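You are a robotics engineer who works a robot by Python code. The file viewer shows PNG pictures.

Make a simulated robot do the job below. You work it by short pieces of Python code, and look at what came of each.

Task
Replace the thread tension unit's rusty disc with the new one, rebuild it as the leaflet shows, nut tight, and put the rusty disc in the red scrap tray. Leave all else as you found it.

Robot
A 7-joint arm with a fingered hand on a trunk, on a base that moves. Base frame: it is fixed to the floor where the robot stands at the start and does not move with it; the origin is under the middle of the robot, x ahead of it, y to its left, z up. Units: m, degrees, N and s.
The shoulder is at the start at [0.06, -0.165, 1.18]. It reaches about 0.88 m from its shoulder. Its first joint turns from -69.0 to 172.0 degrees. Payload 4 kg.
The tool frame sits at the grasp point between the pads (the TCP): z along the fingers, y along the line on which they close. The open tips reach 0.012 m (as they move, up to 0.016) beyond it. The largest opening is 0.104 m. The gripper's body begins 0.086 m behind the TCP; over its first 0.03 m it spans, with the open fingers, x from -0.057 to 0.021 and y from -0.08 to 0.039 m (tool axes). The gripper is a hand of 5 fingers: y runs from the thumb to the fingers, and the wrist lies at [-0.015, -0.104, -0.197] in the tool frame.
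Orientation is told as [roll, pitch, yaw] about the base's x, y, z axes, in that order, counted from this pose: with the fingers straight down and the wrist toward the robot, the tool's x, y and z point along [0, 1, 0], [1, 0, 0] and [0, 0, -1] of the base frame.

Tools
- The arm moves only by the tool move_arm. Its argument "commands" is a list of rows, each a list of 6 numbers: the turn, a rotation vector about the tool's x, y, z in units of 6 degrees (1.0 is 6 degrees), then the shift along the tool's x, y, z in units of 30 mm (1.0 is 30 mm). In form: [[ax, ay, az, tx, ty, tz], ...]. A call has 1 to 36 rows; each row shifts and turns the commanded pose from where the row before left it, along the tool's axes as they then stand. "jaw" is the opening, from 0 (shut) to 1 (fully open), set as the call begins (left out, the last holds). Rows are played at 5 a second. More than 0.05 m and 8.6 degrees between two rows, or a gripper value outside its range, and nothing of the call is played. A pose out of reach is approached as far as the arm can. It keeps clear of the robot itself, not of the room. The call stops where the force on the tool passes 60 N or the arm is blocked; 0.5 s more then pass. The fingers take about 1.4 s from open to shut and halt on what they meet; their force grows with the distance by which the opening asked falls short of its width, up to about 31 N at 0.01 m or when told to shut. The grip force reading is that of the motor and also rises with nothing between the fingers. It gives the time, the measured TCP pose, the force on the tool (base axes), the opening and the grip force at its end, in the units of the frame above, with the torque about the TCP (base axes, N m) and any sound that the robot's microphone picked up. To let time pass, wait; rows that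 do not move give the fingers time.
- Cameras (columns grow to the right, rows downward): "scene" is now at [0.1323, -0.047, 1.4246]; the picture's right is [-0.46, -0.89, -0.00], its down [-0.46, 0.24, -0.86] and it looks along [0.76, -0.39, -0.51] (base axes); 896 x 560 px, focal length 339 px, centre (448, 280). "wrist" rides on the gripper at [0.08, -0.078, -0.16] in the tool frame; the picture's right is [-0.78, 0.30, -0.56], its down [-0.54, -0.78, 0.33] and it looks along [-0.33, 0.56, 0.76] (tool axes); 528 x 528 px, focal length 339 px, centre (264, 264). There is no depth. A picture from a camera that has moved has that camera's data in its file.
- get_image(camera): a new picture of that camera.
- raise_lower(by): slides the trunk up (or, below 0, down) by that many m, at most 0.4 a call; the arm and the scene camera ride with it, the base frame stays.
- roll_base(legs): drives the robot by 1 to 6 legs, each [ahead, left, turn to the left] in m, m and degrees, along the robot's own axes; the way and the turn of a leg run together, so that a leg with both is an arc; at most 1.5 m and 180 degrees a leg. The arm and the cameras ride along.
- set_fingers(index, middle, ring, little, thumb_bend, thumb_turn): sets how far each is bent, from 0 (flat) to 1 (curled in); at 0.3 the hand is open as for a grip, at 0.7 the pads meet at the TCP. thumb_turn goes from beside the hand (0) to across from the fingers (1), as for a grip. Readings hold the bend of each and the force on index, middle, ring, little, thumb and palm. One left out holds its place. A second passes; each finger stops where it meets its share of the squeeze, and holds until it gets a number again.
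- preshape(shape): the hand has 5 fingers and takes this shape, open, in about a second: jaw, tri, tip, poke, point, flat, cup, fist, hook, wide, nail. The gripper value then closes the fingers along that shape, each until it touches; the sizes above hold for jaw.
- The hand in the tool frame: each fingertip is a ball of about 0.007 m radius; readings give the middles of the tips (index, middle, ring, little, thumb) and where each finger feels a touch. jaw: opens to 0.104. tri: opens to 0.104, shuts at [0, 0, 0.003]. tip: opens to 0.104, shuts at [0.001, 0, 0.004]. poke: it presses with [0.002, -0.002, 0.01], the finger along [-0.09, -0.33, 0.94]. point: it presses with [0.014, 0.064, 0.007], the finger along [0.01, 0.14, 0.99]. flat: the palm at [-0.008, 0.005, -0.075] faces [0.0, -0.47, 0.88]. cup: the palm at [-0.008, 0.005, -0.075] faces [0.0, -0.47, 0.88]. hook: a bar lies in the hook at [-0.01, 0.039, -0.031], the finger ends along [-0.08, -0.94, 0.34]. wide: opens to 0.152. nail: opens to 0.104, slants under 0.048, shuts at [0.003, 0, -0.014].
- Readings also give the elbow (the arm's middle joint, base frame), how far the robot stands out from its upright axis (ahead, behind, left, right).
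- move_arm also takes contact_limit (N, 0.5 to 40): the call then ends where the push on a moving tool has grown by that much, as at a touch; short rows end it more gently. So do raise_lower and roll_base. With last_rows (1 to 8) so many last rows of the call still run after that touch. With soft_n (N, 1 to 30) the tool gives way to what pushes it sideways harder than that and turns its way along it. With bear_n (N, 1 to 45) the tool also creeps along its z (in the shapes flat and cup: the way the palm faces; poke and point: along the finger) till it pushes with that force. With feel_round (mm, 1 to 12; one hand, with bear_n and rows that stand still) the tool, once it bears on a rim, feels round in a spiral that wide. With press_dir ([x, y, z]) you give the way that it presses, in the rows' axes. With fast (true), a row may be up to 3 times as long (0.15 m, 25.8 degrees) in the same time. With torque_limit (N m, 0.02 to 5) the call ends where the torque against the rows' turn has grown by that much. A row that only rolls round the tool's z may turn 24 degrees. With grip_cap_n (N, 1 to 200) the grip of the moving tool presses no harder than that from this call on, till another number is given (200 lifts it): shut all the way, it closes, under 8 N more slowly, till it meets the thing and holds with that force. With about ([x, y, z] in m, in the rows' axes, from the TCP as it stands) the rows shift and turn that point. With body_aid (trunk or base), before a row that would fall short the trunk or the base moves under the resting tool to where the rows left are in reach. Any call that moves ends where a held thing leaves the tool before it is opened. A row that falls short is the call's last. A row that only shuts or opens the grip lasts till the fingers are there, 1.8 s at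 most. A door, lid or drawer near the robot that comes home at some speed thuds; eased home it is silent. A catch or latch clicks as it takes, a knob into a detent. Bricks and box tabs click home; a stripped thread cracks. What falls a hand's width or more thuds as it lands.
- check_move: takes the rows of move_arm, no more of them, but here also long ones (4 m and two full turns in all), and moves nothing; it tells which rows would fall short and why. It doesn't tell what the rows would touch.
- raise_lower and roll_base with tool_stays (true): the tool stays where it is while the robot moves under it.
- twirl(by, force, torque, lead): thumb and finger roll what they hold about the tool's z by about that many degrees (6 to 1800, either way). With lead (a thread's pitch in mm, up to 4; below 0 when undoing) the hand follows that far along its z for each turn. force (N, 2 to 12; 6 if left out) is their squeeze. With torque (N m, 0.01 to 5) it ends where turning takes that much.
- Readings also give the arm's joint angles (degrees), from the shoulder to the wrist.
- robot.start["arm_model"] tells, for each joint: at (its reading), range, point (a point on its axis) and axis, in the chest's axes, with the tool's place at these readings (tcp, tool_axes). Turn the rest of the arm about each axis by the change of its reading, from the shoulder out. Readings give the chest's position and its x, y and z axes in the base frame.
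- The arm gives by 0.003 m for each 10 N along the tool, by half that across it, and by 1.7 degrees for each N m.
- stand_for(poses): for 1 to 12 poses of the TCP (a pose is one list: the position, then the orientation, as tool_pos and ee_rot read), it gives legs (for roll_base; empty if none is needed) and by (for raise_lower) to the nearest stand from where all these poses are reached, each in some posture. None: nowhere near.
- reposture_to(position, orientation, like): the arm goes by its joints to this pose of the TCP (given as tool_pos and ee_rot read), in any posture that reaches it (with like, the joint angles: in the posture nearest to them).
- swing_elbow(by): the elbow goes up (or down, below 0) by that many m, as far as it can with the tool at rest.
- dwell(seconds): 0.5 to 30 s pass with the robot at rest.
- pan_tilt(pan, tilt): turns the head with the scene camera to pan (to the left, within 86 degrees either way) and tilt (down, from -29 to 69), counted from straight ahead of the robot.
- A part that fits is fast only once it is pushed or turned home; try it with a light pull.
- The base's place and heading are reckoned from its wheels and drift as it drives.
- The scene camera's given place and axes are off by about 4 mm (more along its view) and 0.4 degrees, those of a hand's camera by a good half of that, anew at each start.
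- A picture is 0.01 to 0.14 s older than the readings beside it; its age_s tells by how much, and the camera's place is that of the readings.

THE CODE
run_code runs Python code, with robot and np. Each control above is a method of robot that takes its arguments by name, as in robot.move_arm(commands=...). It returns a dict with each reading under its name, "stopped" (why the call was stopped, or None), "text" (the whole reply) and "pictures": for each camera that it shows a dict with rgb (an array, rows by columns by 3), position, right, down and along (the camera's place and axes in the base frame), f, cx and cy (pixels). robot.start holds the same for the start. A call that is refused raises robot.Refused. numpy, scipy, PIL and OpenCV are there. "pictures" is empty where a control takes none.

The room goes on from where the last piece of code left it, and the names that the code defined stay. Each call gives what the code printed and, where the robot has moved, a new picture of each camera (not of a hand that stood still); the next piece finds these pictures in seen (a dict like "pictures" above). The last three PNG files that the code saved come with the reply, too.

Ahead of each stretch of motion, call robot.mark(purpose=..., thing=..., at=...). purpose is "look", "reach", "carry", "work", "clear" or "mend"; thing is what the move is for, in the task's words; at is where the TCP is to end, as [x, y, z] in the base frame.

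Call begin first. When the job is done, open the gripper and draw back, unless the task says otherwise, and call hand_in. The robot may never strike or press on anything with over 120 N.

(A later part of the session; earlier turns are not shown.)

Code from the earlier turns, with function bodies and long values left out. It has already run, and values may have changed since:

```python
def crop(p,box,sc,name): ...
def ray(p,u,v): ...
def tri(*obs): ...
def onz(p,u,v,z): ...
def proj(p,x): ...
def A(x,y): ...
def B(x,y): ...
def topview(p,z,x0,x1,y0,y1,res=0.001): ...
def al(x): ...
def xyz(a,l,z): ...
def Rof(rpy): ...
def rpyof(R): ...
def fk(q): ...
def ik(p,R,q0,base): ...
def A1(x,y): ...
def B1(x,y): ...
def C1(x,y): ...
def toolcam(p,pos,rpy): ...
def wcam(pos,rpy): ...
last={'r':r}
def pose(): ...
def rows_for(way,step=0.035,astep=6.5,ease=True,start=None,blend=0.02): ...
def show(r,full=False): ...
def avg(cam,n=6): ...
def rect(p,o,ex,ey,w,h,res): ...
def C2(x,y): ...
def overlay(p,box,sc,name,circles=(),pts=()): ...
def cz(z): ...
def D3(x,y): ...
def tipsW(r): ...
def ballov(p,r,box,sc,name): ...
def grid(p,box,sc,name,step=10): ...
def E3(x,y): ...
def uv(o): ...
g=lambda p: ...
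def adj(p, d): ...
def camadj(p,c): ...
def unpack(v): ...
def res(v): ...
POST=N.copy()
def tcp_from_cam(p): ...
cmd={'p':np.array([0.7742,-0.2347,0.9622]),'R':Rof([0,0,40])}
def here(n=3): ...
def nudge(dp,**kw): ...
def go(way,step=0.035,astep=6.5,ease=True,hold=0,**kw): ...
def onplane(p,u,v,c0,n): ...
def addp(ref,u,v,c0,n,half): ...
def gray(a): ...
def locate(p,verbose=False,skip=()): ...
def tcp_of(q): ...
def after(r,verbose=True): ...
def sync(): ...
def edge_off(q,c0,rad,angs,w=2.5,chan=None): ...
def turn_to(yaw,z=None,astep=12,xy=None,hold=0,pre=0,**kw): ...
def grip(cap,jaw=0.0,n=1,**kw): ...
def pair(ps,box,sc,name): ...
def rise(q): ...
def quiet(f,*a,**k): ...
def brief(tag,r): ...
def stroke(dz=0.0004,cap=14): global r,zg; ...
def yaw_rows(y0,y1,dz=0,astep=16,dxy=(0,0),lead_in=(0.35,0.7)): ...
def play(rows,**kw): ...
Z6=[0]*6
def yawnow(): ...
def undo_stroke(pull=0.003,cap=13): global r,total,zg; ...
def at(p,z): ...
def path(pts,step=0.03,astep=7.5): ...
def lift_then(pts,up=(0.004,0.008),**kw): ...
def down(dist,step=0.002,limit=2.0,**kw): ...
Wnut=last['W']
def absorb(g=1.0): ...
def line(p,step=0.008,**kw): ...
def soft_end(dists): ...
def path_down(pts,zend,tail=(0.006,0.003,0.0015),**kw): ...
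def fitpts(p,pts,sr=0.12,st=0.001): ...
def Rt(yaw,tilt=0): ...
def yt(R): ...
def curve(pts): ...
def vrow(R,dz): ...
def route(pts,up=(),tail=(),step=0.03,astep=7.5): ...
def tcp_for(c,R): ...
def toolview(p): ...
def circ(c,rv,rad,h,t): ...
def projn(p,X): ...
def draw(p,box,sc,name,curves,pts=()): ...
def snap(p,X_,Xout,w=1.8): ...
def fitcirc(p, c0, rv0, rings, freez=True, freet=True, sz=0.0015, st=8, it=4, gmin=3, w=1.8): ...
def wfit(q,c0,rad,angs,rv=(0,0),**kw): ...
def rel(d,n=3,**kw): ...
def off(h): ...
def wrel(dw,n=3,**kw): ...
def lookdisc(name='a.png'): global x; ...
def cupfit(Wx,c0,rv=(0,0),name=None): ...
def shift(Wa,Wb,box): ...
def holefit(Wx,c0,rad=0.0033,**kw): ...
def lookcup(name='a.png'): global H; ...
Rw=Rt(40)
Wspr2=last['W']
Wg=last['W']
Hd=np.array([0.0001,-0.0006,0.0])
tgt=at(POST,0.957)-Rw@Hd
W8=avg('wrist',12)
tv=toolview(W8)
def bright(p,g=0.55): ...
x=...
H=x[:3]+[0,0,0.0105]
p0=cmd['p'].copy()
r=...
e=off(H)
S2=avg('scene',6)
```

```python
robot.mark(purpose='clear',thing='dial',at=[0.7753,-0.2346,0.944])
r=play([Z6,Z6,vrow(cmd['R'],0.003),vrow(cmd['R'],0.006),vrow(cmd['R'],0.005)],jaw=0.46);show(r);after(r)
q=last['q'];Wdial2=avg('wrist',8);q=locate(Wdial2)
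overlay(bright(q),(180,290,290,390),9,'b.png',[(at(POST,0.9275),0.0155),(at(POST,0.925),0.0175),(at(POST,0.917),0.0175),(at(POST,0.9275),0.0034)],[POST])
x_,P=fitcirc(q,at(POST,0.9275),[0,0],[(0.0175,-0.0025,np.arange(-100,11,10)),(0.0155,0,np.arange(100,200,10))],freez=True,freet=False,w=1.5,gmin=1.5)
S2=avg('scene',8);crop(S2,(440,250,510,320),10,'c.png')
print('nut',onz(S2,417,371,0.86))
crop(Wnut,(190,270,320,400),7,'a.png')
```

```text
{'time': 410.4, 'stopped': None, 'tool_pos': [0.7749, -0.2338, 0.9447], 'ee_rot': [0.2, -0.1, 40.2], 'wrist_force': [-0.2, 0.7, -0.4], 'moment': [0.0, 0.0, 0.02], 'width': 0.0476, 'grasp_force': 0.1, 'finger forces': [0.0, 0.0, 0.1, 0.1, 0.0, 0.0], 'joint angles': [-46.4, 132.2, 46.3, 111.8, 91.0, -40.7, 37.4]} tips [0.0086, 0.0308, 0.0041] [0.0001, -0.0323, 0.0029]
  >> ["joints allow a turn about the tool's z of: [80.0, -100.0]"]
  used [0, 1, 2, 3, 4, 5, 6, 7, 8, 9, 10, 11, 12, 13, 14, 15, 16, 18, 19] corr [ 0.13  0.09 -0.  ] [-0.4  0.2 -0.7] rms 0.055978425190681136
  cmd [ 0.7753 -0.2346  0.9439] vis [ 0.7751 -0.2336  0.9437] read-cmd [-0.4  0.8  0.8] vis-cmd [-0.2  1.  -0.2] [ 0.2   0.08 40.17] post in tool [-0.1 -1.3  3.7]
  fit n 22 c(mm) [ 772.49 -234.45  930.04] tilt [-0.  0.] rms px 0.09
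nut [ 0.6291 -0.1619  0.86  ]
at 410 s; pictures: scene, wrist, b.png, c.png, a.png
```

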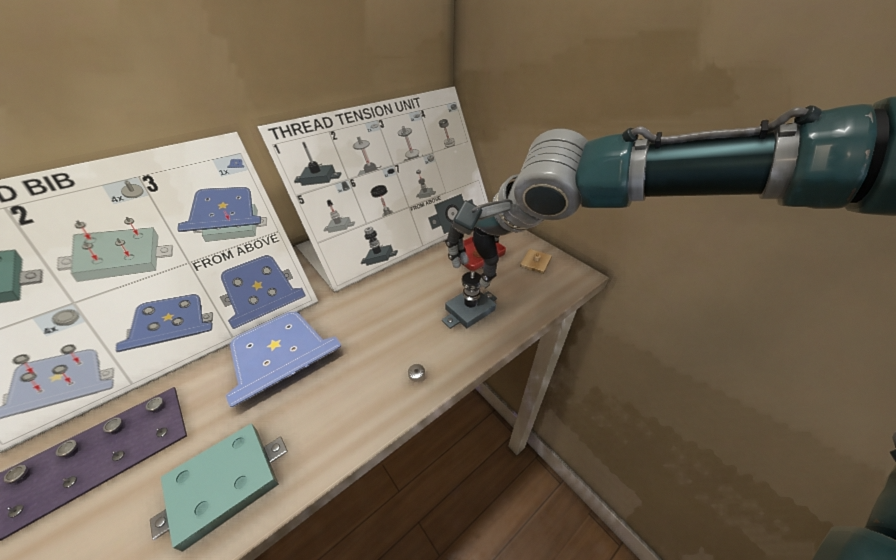

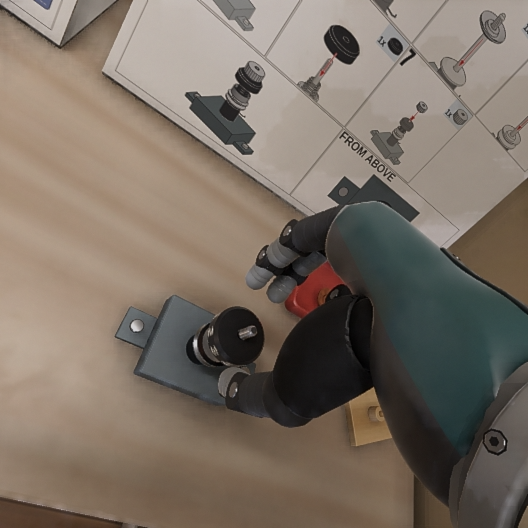

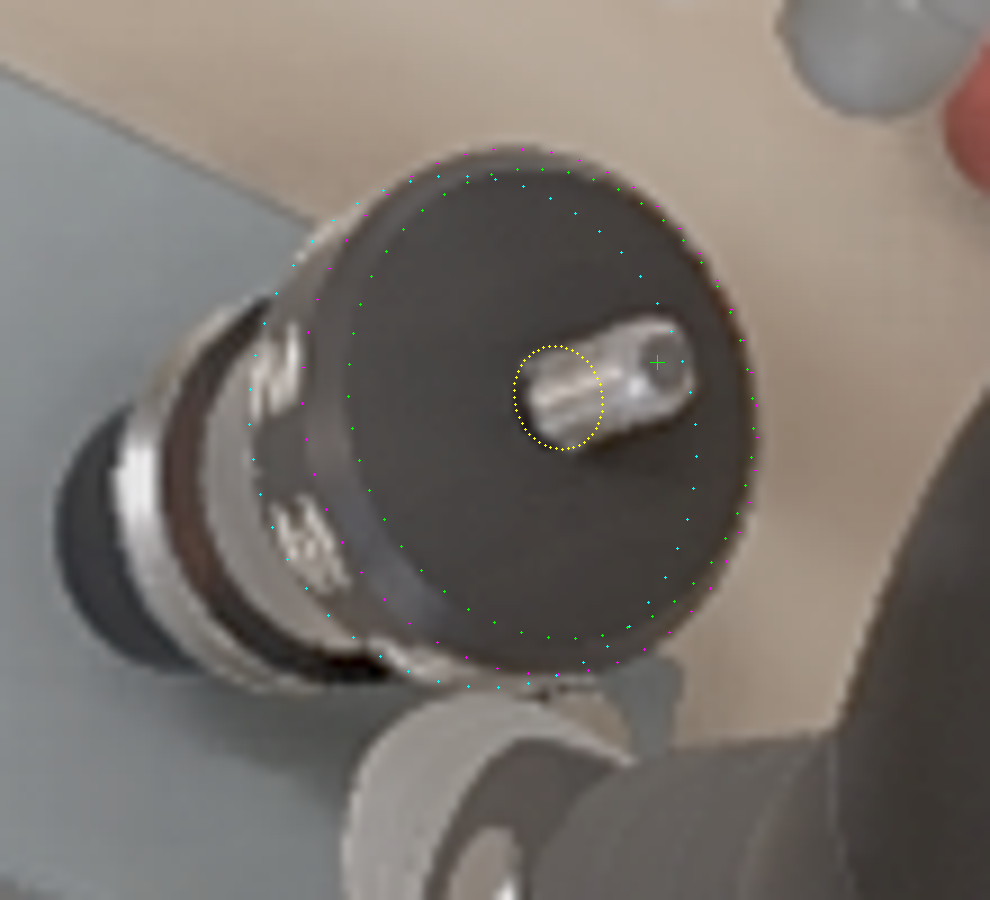

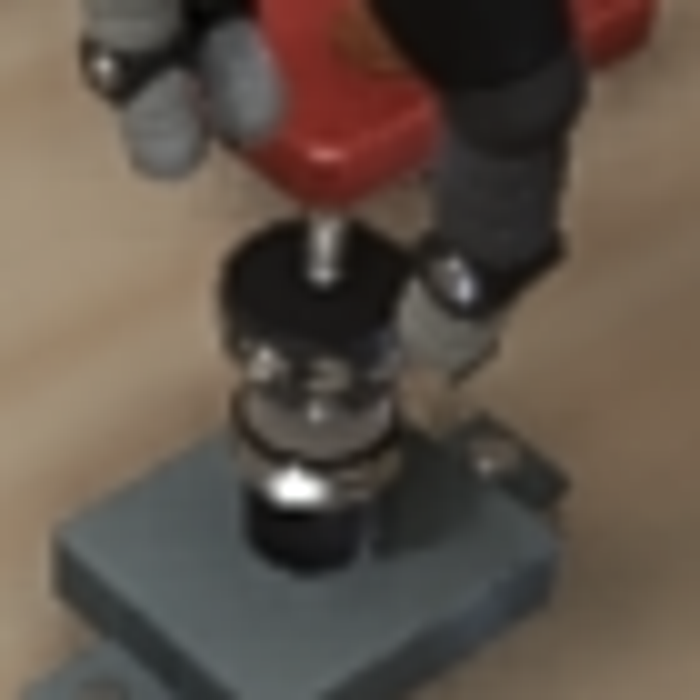

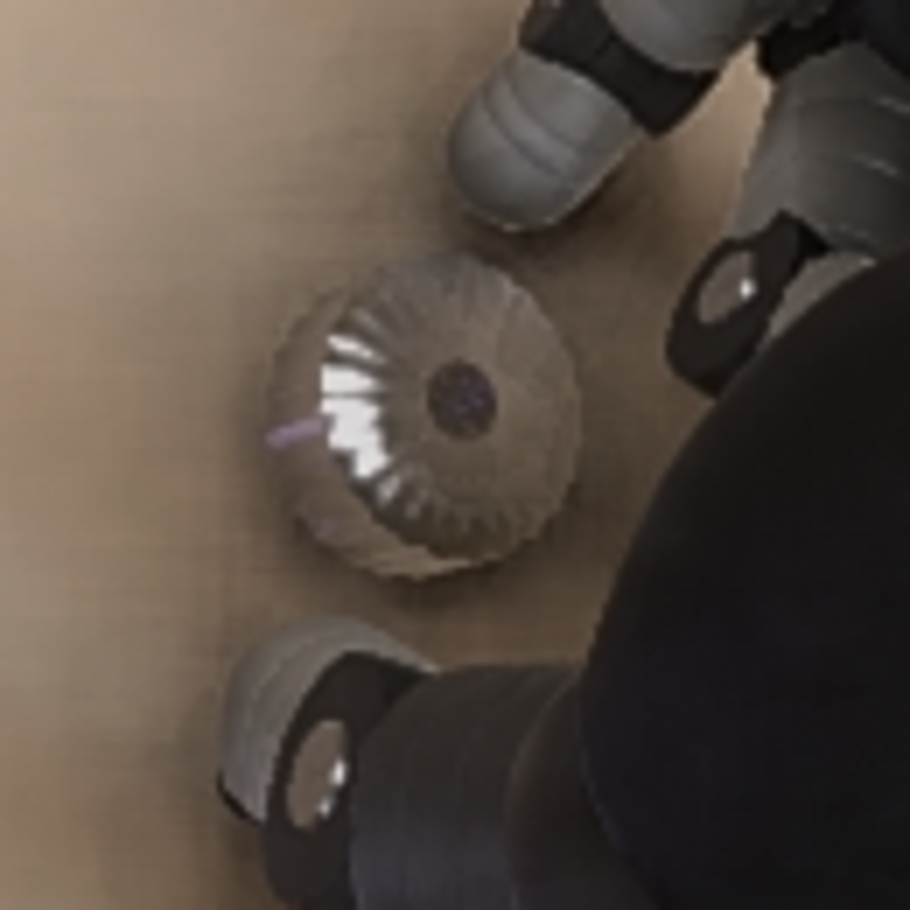

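```python
qg=locate(Wg);NP=onz(qg,136.3,362,0.8605)[:2];print(NP)
Hn=np.array([0.0003,-0.0003,0])
tgt=at(NP,0.879)-Rw@Hn
robot.mark(purpose='reach',thing='nut',at=[float(tgt[0]),float(tgt[1]),0.8625])
p0=cmd['p'].copy()
r=play(route([(at(p0[:2]*0.75+tgt[:2]*0.25,0.958),40,0),(at(p0[:2]*0.15+tgt[:2]*0.85,0.925),40,0),(tgt,40,0)],up=(0.004,),tail=(0.007,0.003),step=0.025),jaw=0.38);show(r);after(r)
q=last['q']
x,P=fitcirc(q,at(NP,0.8605),[0,0],[(0.003,0,np.arange(0,360,15))],freez=False,freet=False,w=2,gmin=2)
overlay(q,(180,270,310,400),7,'a.png',[(at(x,0.8605),0.003),(at(x,0.8605),0.012),(at(x,0.85),0.012)])
print('nut in tool',last['R'].T@(x[:3]-last['p'])*1000)
```

```text
[ 0.6339 -0.1594]
{'time': 413.3, 'stopped': None, 'tool_pos': [0.6354, -0.1609, 0.8797], 'ee_rot': [0.2, 0.0, 40.2], 'wrist_force': [0.6, 0.8, 0.5], 'moment': [-0.03, -0.01, 0.01], 'width': 0.0393, 'grasp_force': 0.1, 'finger forces': [0.0, 0.1, 0.1, 0.0, 0.0, 0.0], 'joint angles': [-51.7, 144.7, 49.5, 134.1, 58.5, -47.0, 87.2]} tips [0.0091, 0.0264, 0.0037] [-0.0004, -0.0285, 0.0035]
  >> ["joints allow a turn about the tool's z of: [20.0, -30.0]"]
  used [5, 6, 7, 8, 9, 10, 18] corr [-0.02 -0.   -0.01] [ 0.7 -0.1  0.3] rms 0.07650270574585546
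  cmd [ 0.6343 -0.1594  0.879 ] vis [ 0.636  -0.1593  0.8795] read-cmd [ 1.1 -1.5  0.7] vis-cmd [1.6 0.1 0.5] [ 0.12  0.07 40.13] post in tool [-146.5   57.1  -60.8]
  fit n 24 c(mm) [ 634.18 -159.84  860.5 ] tilt [-0. -0.] rms px 0.62
nut in tool [ 0.6657 -1.6991 19.024 ]
at 413 s; pictures: scene, wrist, a.png
```

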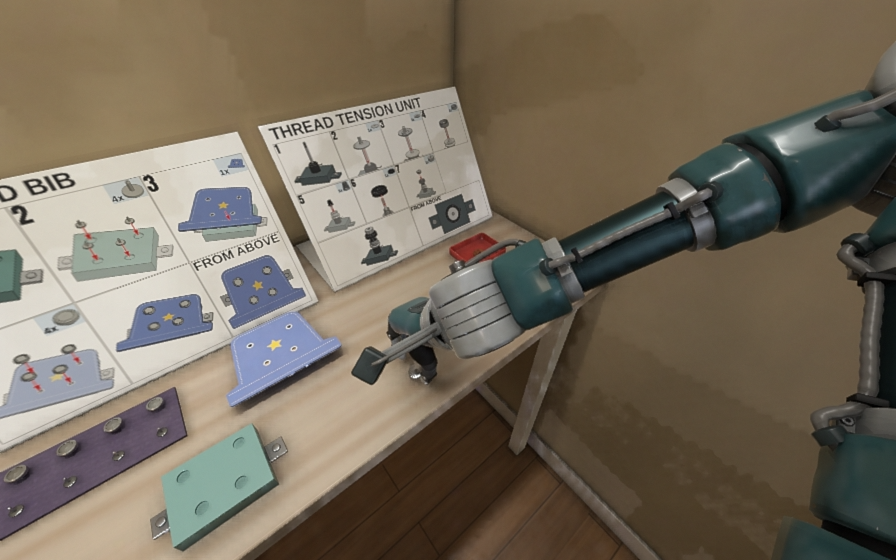

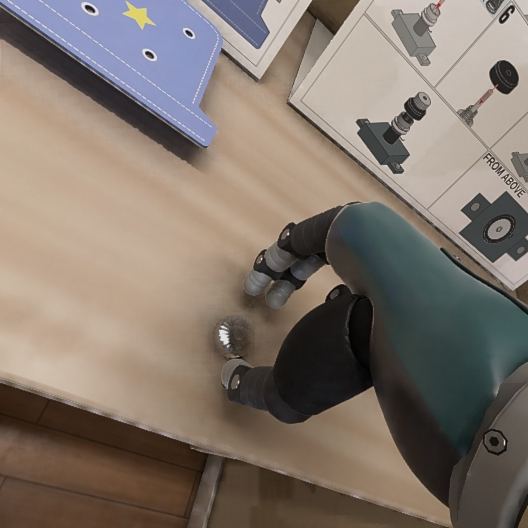

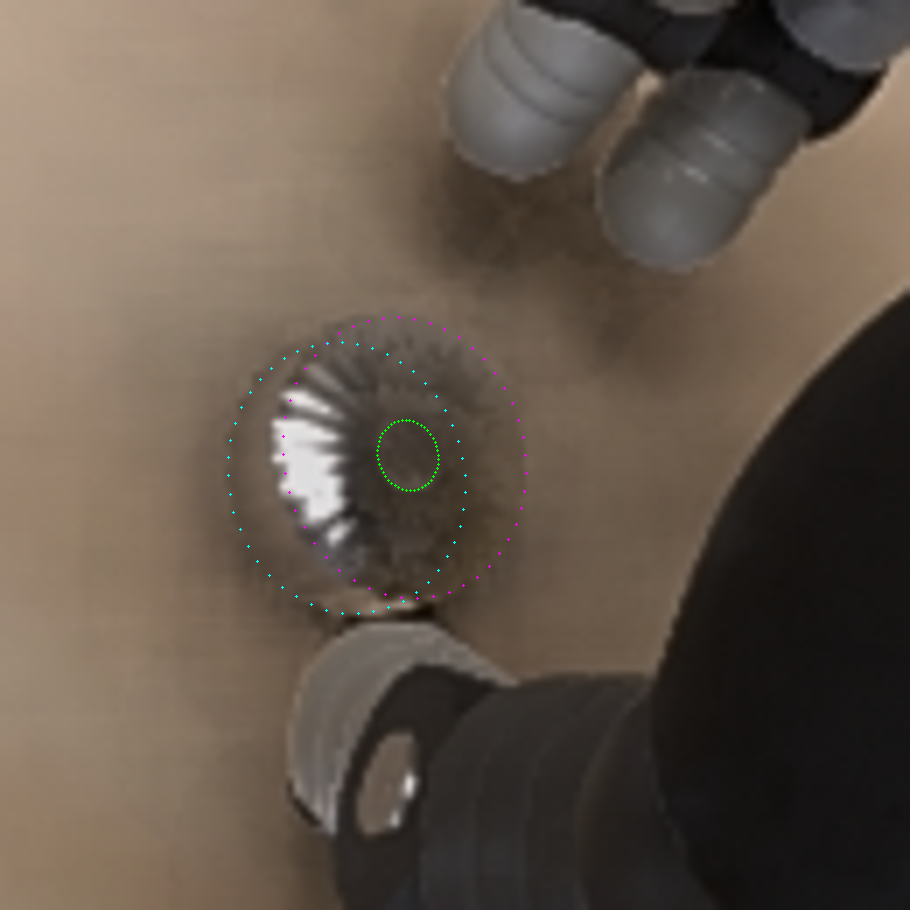

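```python
rows=[vrow(cmd['R'],-d) for d in (0.003,0.005,0.004,0.0025,0.0012,0.0008)]
rows[0][3]+=0.0002/0.03;rows[0][4]-=0.0003/0.03;rows[1][3]+=0.0002/0.03;rows[1][4]-=0.0003/0.03
r=play(rows,contact_limit=1.8);show(r);after(r)
if r['stopped']: cmd['p'][2]=(last['p'][2]+r['tool_pos'][2])/2
print('nut in tool',last['R'].T@(at(NP,0.8605)-last['p'])*1000)
if last['p'][2]<0.8640:
    r=play([Z6]*5,jaw=0,grip_cap_n=7);show(r);print(r['fingertips']);after(r)
Wg=avg('wrist',10);q=last['q']
overlay(bright(locate(Wg),0.7),(190,270,320,400),7,'a.png',[(at(NP,0.8605),0.003),(at(NP,0.8605),0.012),(at(NP,0.85),0.012)])
```

```text
{'time': 415.0, 'stopped': None, 'tool_pos': [0.6341, -0.1605, 0.8625], 'ee_rot': [0.2, -0.1, 40.2], 'wrist_force': [0.0, 0.6, 0.6], 'moment': [0.01, -0.01, 0.05], 'width': 0.0393, 'grasp_force': 0.1, 'finger forces': [0.2, 0.1, 0.0, 0.0, 0.0, 0.0], 'joint angles': [-54.8, 145.2, 48.9, 134.2, 53.9, -47.7, 89.9]} tips [0.0091, 0.0264, 0.0037] [-0.0004, -0.0285, 0.0035]
  >> ['touch: [[0.0128, 0.0284, 0.012], -, -, -, -]', "joints allow a turn about the tool's z of: [20.0, -30.0]"]
  used [5, 6, 7, 9, 18] corr [ 0.07 -0.05  0.04] [1.5 0.7 0.9] rms 0.07560182628240275
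  cmd [ 0.6336 -0.1595  0.8625] vis [ 0.6346 -0.1586  0.8625] read-cmd [ 0.5 -1.   0. ] vis-cmd [ 1.   0.9 -0. ] [ 0.16  0.01 40.21] post in tool [-147.9   57.6  -77.9]
nut in tool [-0.1326 -1.0378  1.9885]
{'time': 417.2, 'stopped': None, 'tool_pos': [0.6341, -0.1607, 0.8626], 'ee_rot': [0.2, -0.1, 40.2], 'wrist_force': [-0.9, -0.9, 0.6], 'moment': [0.02, 0.01, -0.01], 'width': 0.017, 'grasp_force': 6.3, 'finger forces': [5.0, 2.8, 0.0, 0.0, 6.7, 0.0], 'joint angles': [-54.8, 145.1, 48.9, 134.2, 53.9, -47.7, 89.9]} tips [0.0095, 0.0126, 0.004] [-0.0001, -0.0188, 0.0037]
  >> ['mean force: [0.06, 0.0, 0.77]', 'touch: [[0.0058, 0.0102, 0.0052], [-0.0058, 0.0106, 0.0033], -, -, [0.0004, -0.013, 0.0032]]', "joints allow a turn about the tool's z of: [20.0, -30.0]"]
[[0.0095, 0.0126, 0.004], [-0.0086, 0.0139, 0.0045], [-0.0251, -0.0062, -0.0641], [-0.0361, -0.0073, -0.0688], [-0.0001, -0.0188, 0.0037]]
  used [5, 6, 7, 9, 10, 18] corr [ 0.06 -0.04  0.01] [1.7 0.3 0.9] rms 0.0682208313090109
  cmd [ 0.6336 -0.1595  0.8625] vis [ 0.6347 -0.1593  0.8624] read-cmd [ 0.5 -1.2  0.1] vis-cmd [ 1.1  0.2 -0.1] [ 0.17  0.03 40.18] post in tool [-147.2   58.   -78. ]
at 417 s; pictures: scene, wrist, a.png
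```

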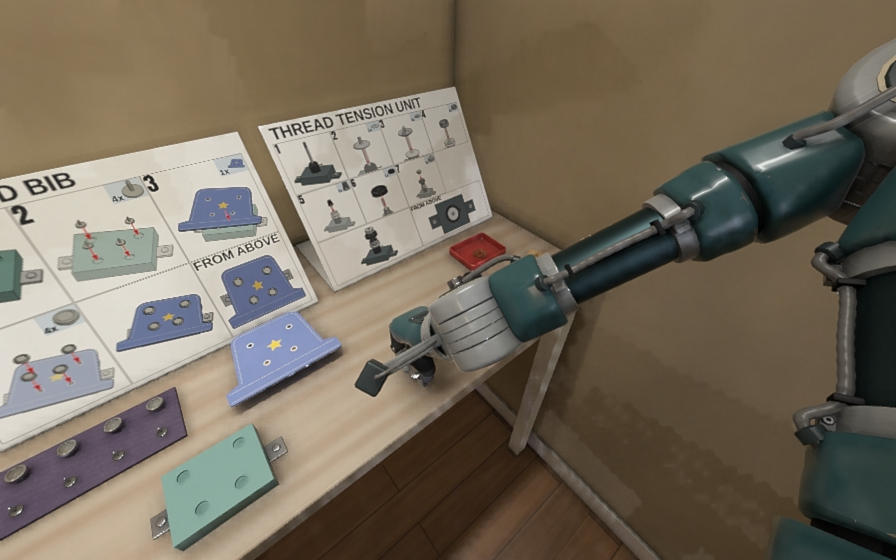

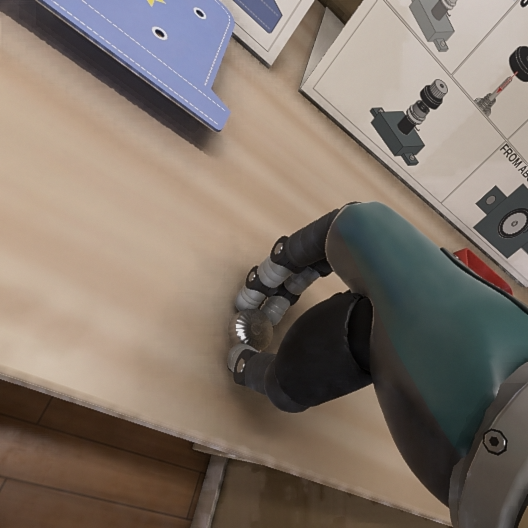

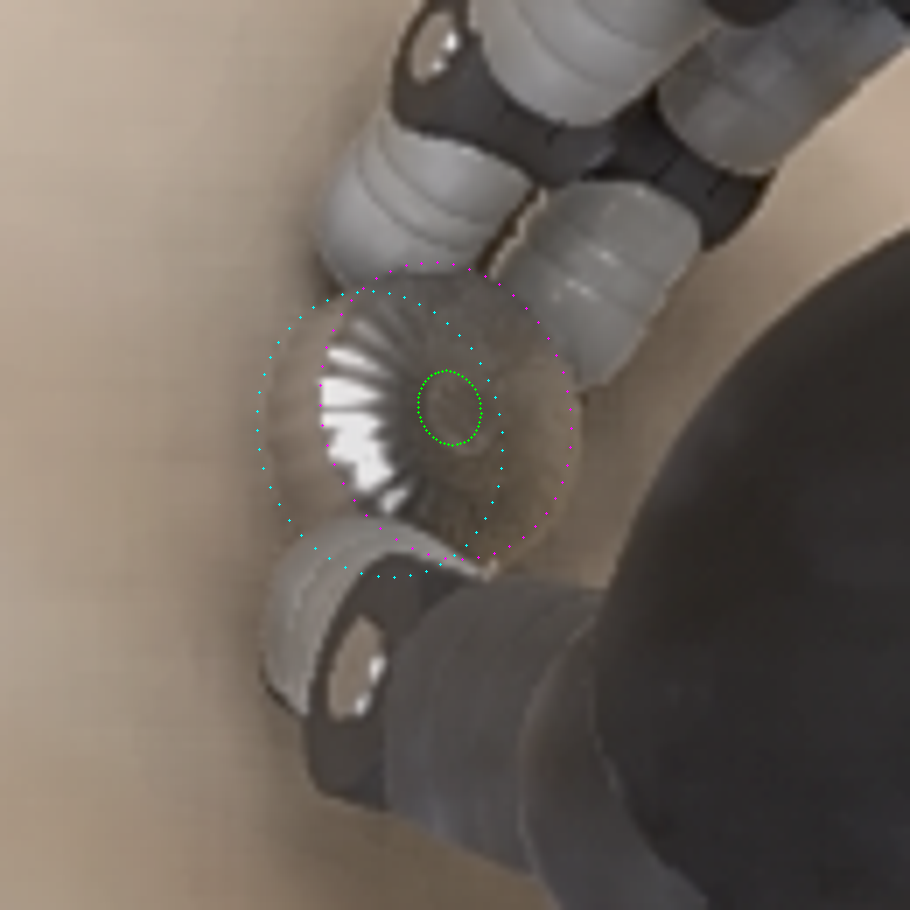

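```python
Hn=np.array([-0.0003,-0.0012,0.0])
tgt=at(POST,0.9575)-Rw@Hn-np.array([0.0003,0.0004,0])
robot.mark(purpose='carry',thing='nut',at=[0.7742,-0.2345,0.945])
p0=cmd['p'].copy()
r=play(route([(at(p0[:2]*0.85+tgt[:2]*0.15,0.935),40,0),(at(p0[:2]*0.35+tgt[:2]*0.65,0.972),40,0),(tgt,40,0)],up=(0.003,0.007,0.012),tail=(0.004,0.002),step=0.022));show(r);after(r)
q=last['q'];W8=avg('wrist',12);tv=toolview(W8)
pair([bright(Wg,0.7),bright(W8,0.7)],(205,285,295,375),7,'a.png')
x,P=fitcirc(tv,Hn+[0,0,0.002],[0,0],[(0.012,0.0125-0.002,np.arange(-40,71,10)),(0.012,0.0,np.arange(130,241,10))],freez=False,freet=False,w=1.5,gmin=2)
overlay(bright(tv,0.7),(200,285,300,385),9,'b.png',[(x[:3],0.003),(x[:3],0.012),(x[:3]+[0,0,0.0105],0.012)],[last['R'].T@(POST-last['p'])])
e=off(x[:3]+[0,0,0.0105])
```

```text
{'time': 420.8, 'stopped': None, 'tool_pos': [0.7753, -0.2337, 0.9585], 'ee_rot': [0.2, 0.0, 40.2], 'wrist_force': [0.4, 0.3, -0.4], 'moment': [-0.01, 0.0, -0.02], 'width': 0.0182, 'grasp_force': 6.2, 'finger forces': [4.2, 2.7, 0.1, 0.0, 6.6, 0.0], 'joint angles': [-47.0, 131.2, 49.7, 111.2, 92.2, -43.8, 35.9]} tips [0.0092, 0.0142, 0.004] [0.0, -0.019, 0.0022]
  >> ['touch: [[0.0057, 0.0092, 0.004], [-0.0059, 0.0099, 0.0042], -, -, [0.0001, -0.013, 0.0032]]', "joints allow a turn about the tool's z of: [80.0, -100.0]"]
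  used [0, 1, 2, 3, 4, 5, 6, 7, 8, 9, 10, 11, 12, 13, 14, 15, 16, 17, 18, 19] corr [ 0.05  0.16 -0.01] [-0.2  1.1 -1.3] rms 0.040818214773517006
  cmd [ 0.7746 -0.2339  0.9575] vis [ 0.7754 -0.2336  0.9575] read-cmd [0.7 0.2 1. ] vis-cmd [0.8 0.4 0. ] [ 0.2   0.11 40.18] post in tool [-0.  -1.5 17.6]
  fit n 20 c(mm) [-0.28 -0.62  2.  ] tilt [-0.  0.] rms px 0.46
  hole - post tip (mm) [0.85 0.37 5.08]
at 421 s; pictures: scene, wrist, a.png, b.png
```

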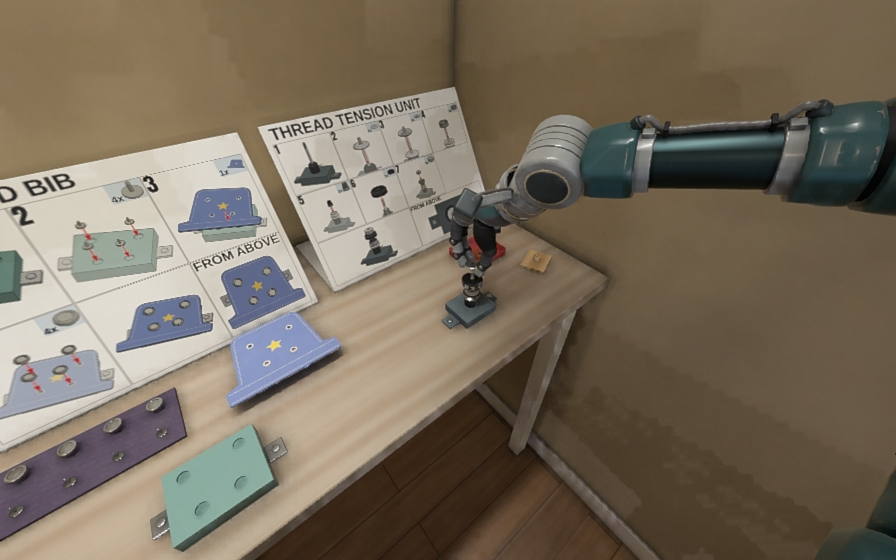

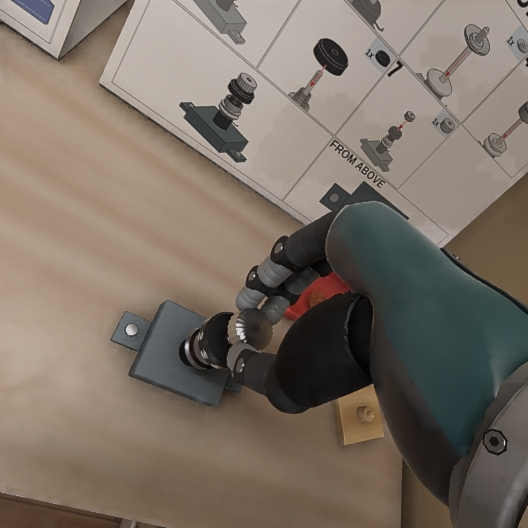

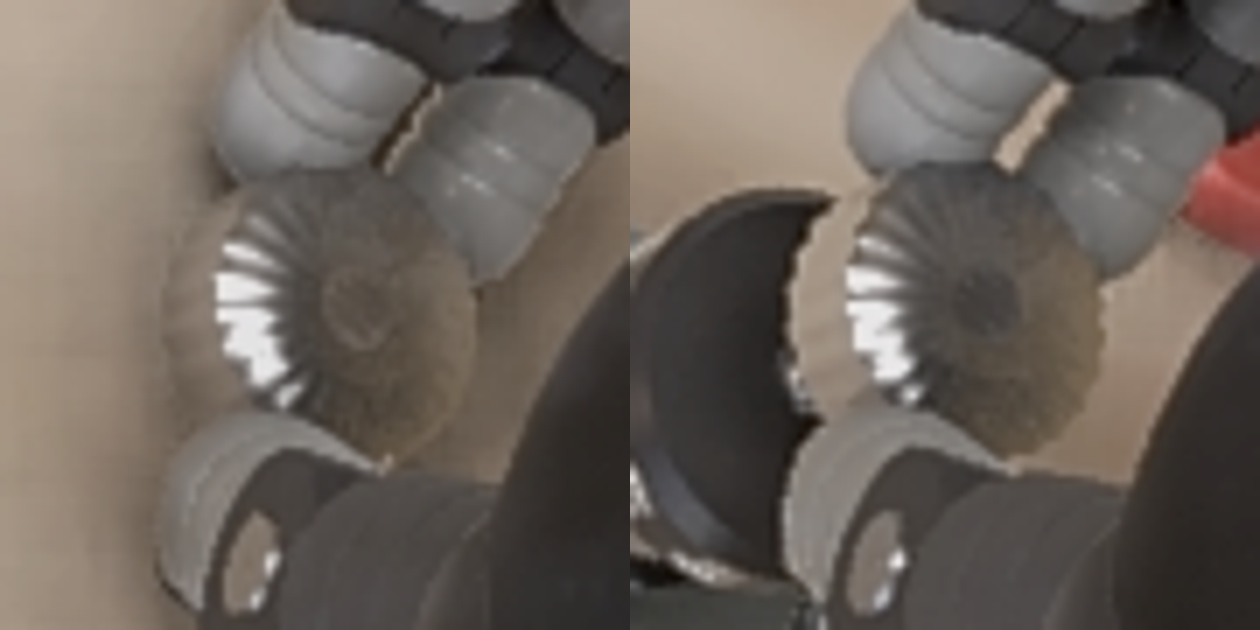

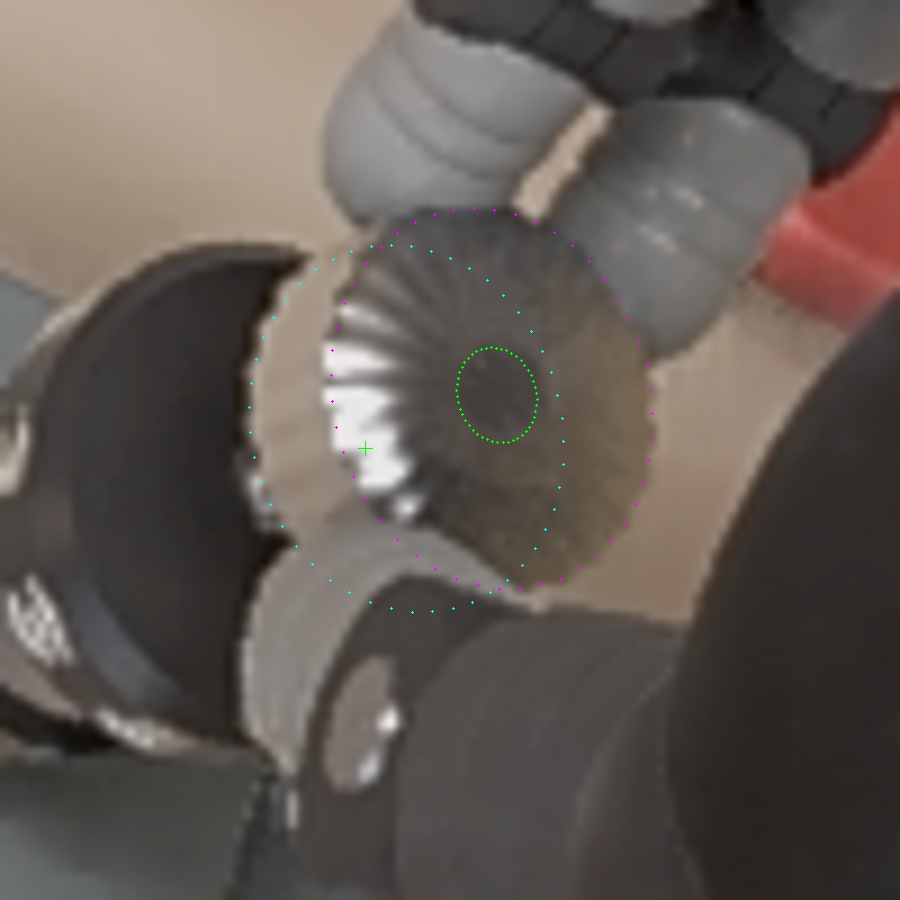

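```python
Hn=x[:3].copy();H=x[:3]+[0,0,0.0105]
r=wrel([-(e[0]+0.0003)*0.9,-e[1]*0.9,-0.003],n=3);e=off(H)
if np.hypot(e[0]+0.0003,e[1])<0.0008:
    r=down(0.012,0.0015,1.6);e=off(H)
overlay(bright(toolview(last['W']),0.7),(200,285,300,385),9,'b.png',[(x[:3],0.003),(x[:3],0.012),(x[:3]+[0,0,0.0105],0.012)],[last['R'].T@(POST-last['p'])])
S2=avg('scene',8);crop(S2,(440,250,510,320),10,'c.png')
```

```text
{'time': 421.5, 'stopped': None, 'tool_pos': [0.7757, -0.2359, 0.9552], 'ee_rot': [0.2, 0.1, 40.1], 'wrist_force': [0.5, 0.1, 0.1], 'moment': [-0.01, -0.02, 0.0], 'width': 0.0182, 'grasp_force': 7.4, 'finger forces': [4.3, 2.8, 0.0, 0.1, 6.7, 0.0], 'joint angles': [-47.1, 130.9, 49.3, 111.7, 91.6, -43.6, 36.4]} tips [0.0092, 0.0142, 0.004] [0.0, -0.019, 0.0022]
  >> ['touch: [[0.0058, 0.0084, 0.0039], [-0.0057, 0.01, 0.0037], -, -, [0.0, -0.0136, 0.0023]]', "joints allow a turn about the tool's z of: [80.0, -100.0]"]
  used [0, 1, 2, 3, 4, 5, 6, 7, 8, 9, 10, 11, 12, 13, 14, 15, 16, 17, 18, 19] corr [-0.01 -0.01  0.04] [ 2.2 -0.5  0.3] rms 0.03525847004840501
  cmd [ 0.7736 -0.2343  0.9545] vis [ 0.7742 -0.2348  0.954 ] read-cmd [ 2.1 -1.6  0.7] vis-cmd [ 0.6 -0.5 -0.5] [ 0.2   0.04 40.16] post in tool [ 0.1  0.1 14.1]
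  hole - post tip (mm) [-0.32 -0.81  1.58]
at 422 s; pictures: scene, wrist, b.png, c.png
```

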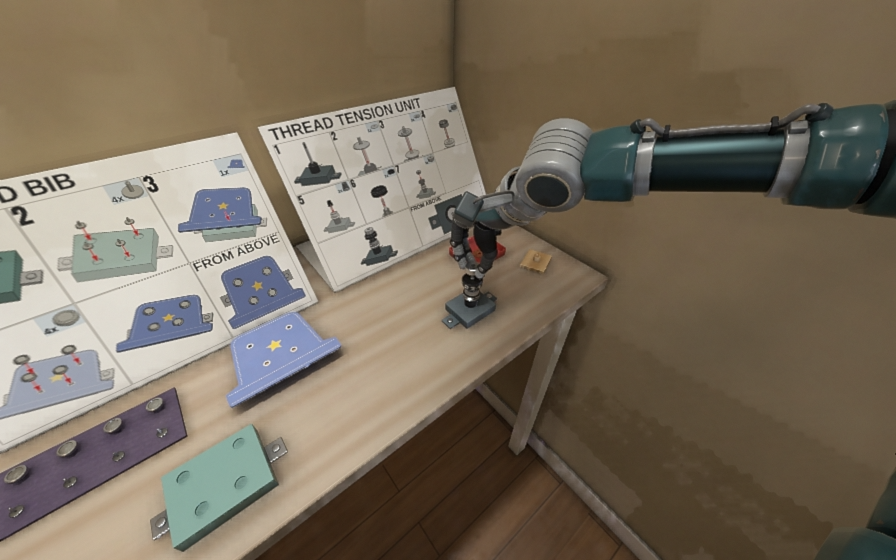

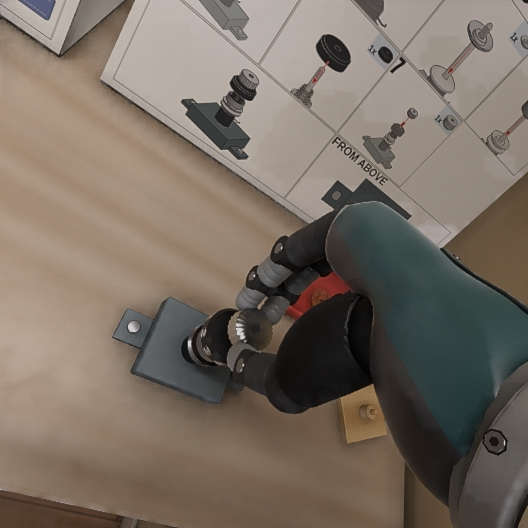

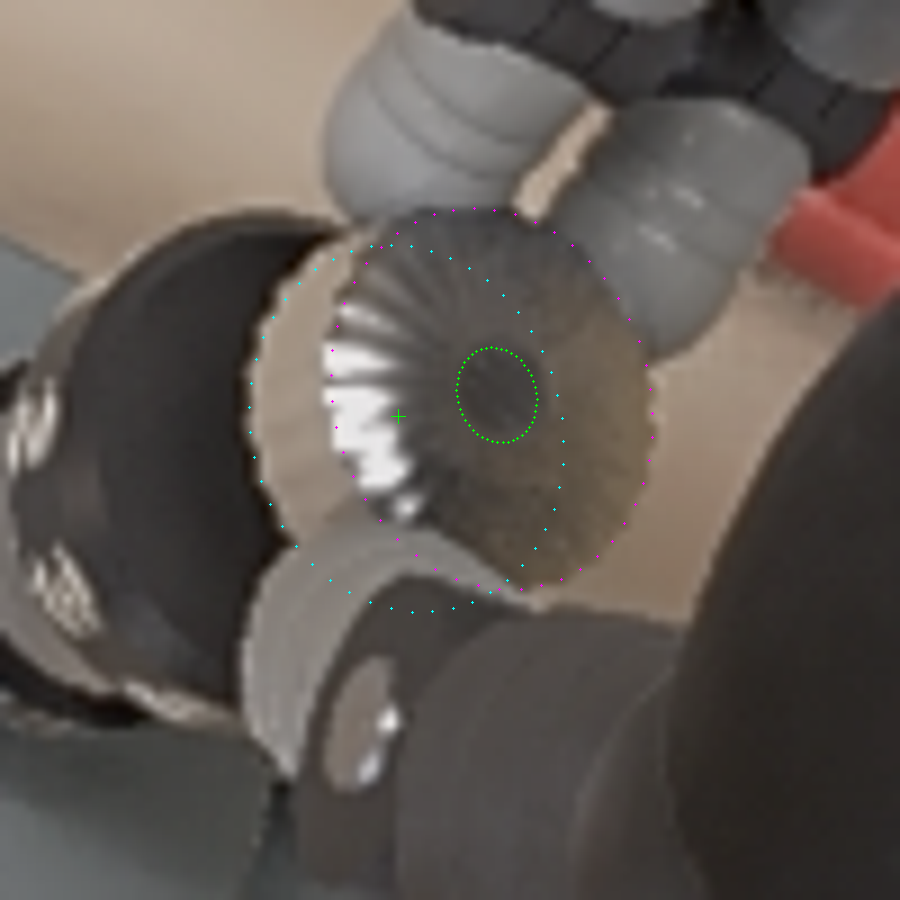

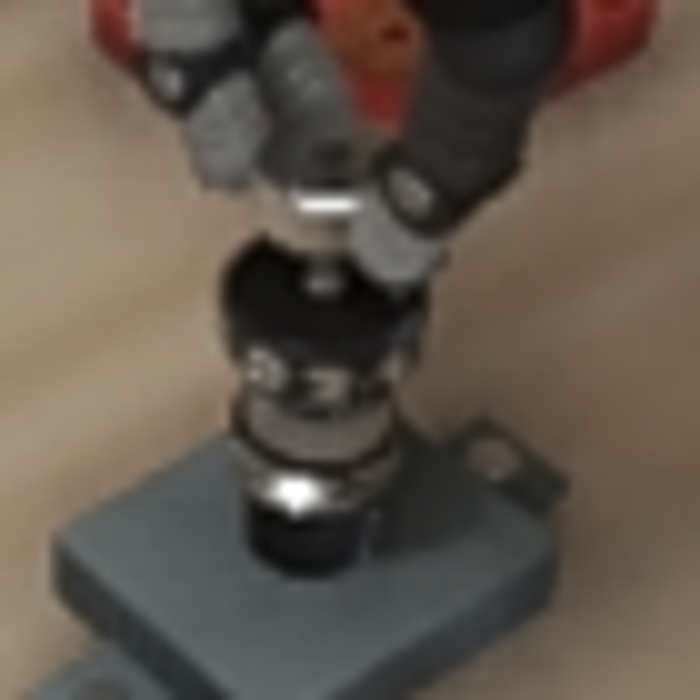

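```python
cmd['p'][1]+=0.0003
rows=[[0,0,0]+[float(v) for v in cmd['R'].T@np.array([0,0.0003,-0.0008])/0.03]]+[vrow(cmd['R'],-0.0015)]*7
cmd['p'][1]-=0.0003
r=play(rows,contact_limit=1.6);show(r);after(r)
if r['stopped']: cmd['p'][2]=(last['p'][2]+r['tool_pos'][2])/2
e=off(H)
overlay(bright(toolview(last['W']),0.7),(200,285,300,385),9,'b.png',[(x[:3],0.003),(x[:3],0.012),(x[:3]+[0,0,0.0105],0.012)],[last['R'].T@(POST-last['p'])])
S2=avg('scene',8);crop(S2,(440,250,510,320),10,'c.png')
```

```text
{'time': 422.8, 'stopped': "stopped in row 4: the force on the tool changed by as much as was asked; the commanded pose now lies on the row's line, as far along as the tool got", 'tool_pos': [0.7745, -0.2339, 0.9525], 'ee_rot': [0.2, 0.1, 40.2], 'wrist_force': [0.0, 0.4, -0.3], 'moment': [0.01, 0.0, -0.02], 'width': 0.0182, 'grasp_force': 7.1, 'finger forces': [3.9, 3.6, 0.0, 0.0, 6.0, 0.1], 'joint angles': [-47.2, 131.0, 49.2, 111.7, 91.3, -43.3, 36.6]} tips [0.0089, 0.0126, 0.0036] [-0.0001, -0.0192, 0.003]
  >> ['touch: [[0.0055, 0.0085, 0.0042], [-0.006, 0.0101, 0.0039], -, -, [0.0003, -0.0134, 0.0032]]', "joints allow a turn about the tool's z of: [80.0, -100.0]", "stopped in row 4: the force on the tool changed by as much as was asked; the commanded pose now lies on the row's line, as far along as the tool got"]
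  used [0, 1, 2, 3, 4, 5, 6, 7, 8, 9, 10, 11, 12, 13, 14, 15, 16, 17, 18, 19] corr [0.11 0.05 0.06] [ 0.6  0.4 -0.8] rms 0.044230215248835913
  cmd [ 0.7736 -0.234   0.9432] vis [ 0.7743 -0.2343  0.9525] read-cmd [0.9 0.1 9.3] vis-cmd [ 0.7 -0.3  9.3] [ 0.18  0.13 40.18] post in tool [-0.2 -0.2 12.5]
  hole - post tip (mm) [-0.26 -0.31  0.03]
at 423 s; pictures: scene, wrist, b.png, c.png
```

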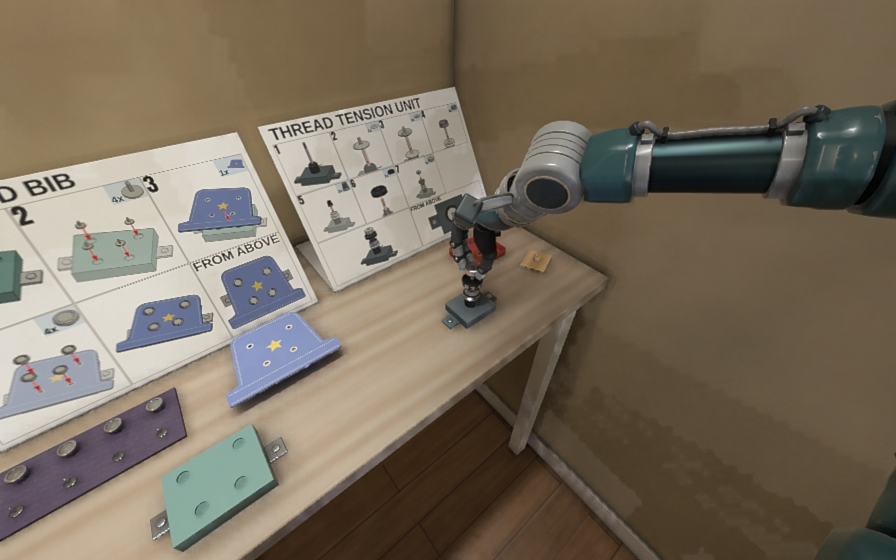

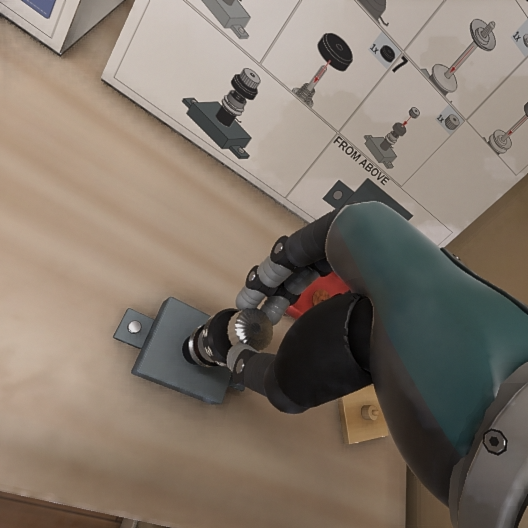

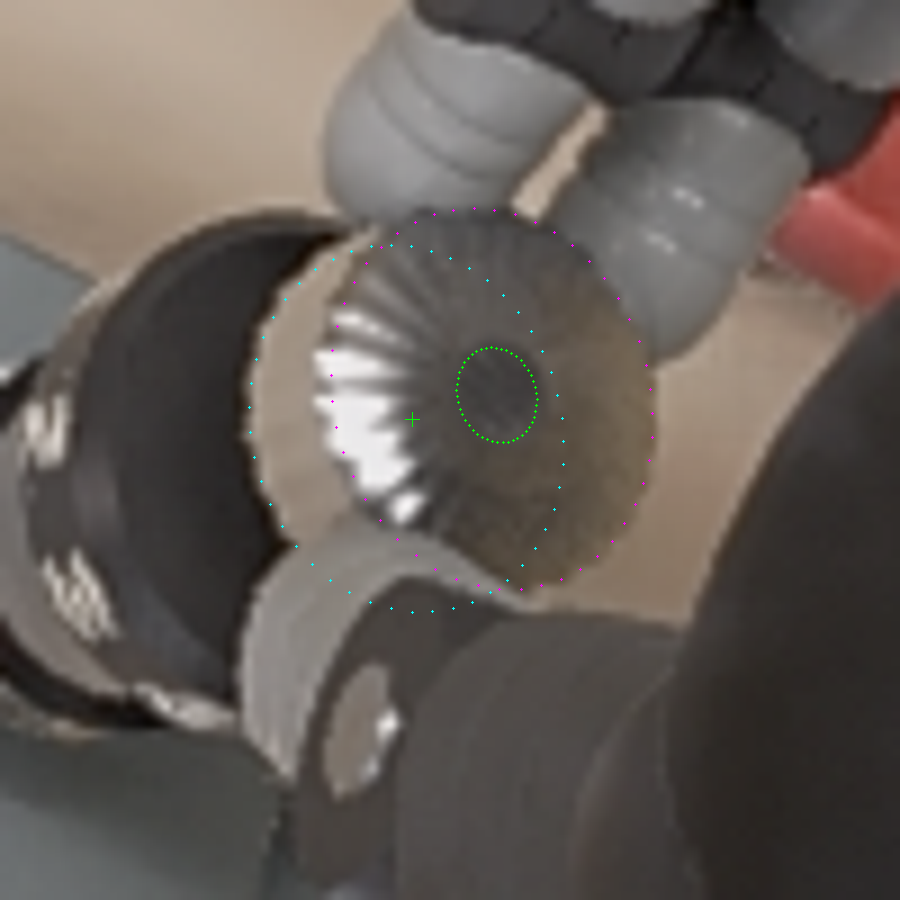

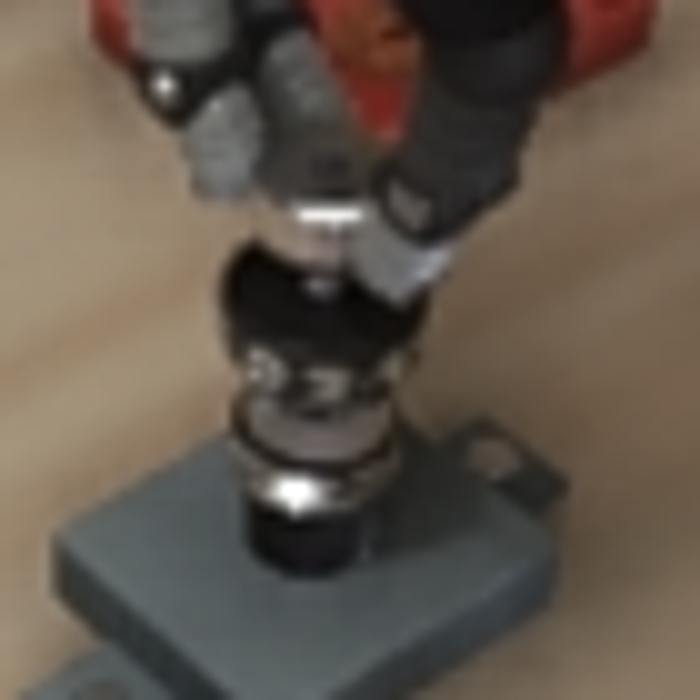

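```python
for Wx in (Wdial2,Wspr2):
    qq=locate(Wx)
    xx,P=fitcirc(qq,POST,[0,0],[(0.0021,0,np.arange(0,360,15))],freez=False,freet=False,w=1.2,gmin=2)
    print(' tool-axes offset',(Rw.T@(xx[:3]-POST)*1000).round(2))
qq=locate(Wdial2)
overlay(qq,(235,318,270,345),24,'a.png',[(POST,0.0021),(POST-[0,0,0.0009],0.003),(at(POST,0.9285),0.003)])
W9=avg('wrist',16);tv=toolview(W9);q=locate(W9);pc,Rc=tcp_of(q)
x2,P=fitcirc(tv,Hn,[0,0],[(0.012,0.0105,np.arange(-40,71,8)),(0.012,0.0,np.arange(130,241,8)),(0.012,0.0,np.arange(-40,71,8))],freez=True,freet=True,sz=0.0004,w=1.5,gmin=2)
x3,P3=fitcirc(toolview(W8),Hn,[0,0],[(0.012,0.0105,np.arange(-40,71,8)),(0.012,0.0,np.arange(130,241,8)),(0.012,0.0,np.arange(-40,71,8))],freez=True,freet=True,sz=0.0004,w=1.5,gmin=2)
t=np.linspace(0,2*np.pi,60)
draw(bright(tv,0.7),(215,295,285,365),13,'b.png',[circ(x2[:3],x2[3:],0.012,0,t),circ(x2[:3],x2[3:],0.012,0.0105,t),circ(x2[:3],x2[3:],0.003,0,t)])
print('bottom centre',circ(x2[:3],x2[3:],0,0.0105,np.array([0.]))*1000,'post',Rc.T@(POST-pc)*1000)
pair([bright(W8,0.7),bright(W9,0.7)],(215,295,285,365),9,'c.png')
```

```text
fit n 22 c(mm) [ 775.03 -234.8   939.94] tilt [0. 0.] rms px 0.33
 tool-axes offset [-0.72  0.46 -0.  ]
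  fit n 24 c(mm) [ 774.5  -234.95  939.94] tilt [-0.  0.] rms px 0.28
 tool-axes offset [-0.49 -0.04  0.  ]
  fit n 41 c(mm) [ 1.32 -1.96 -0.67] tilt [-4.9 -2.8] rms px 0.55
  fit n 39 c(mm) [ 0.65 -1.23  0.43] tilt [-1.8 -0.9] rms px 0.47
bottom centre [[ 0.8    -1.0566  9.7749]] post [-0.2098 -0.2217 12.5253]
at 423 s; pictures: a.png, b.png, c.png
```

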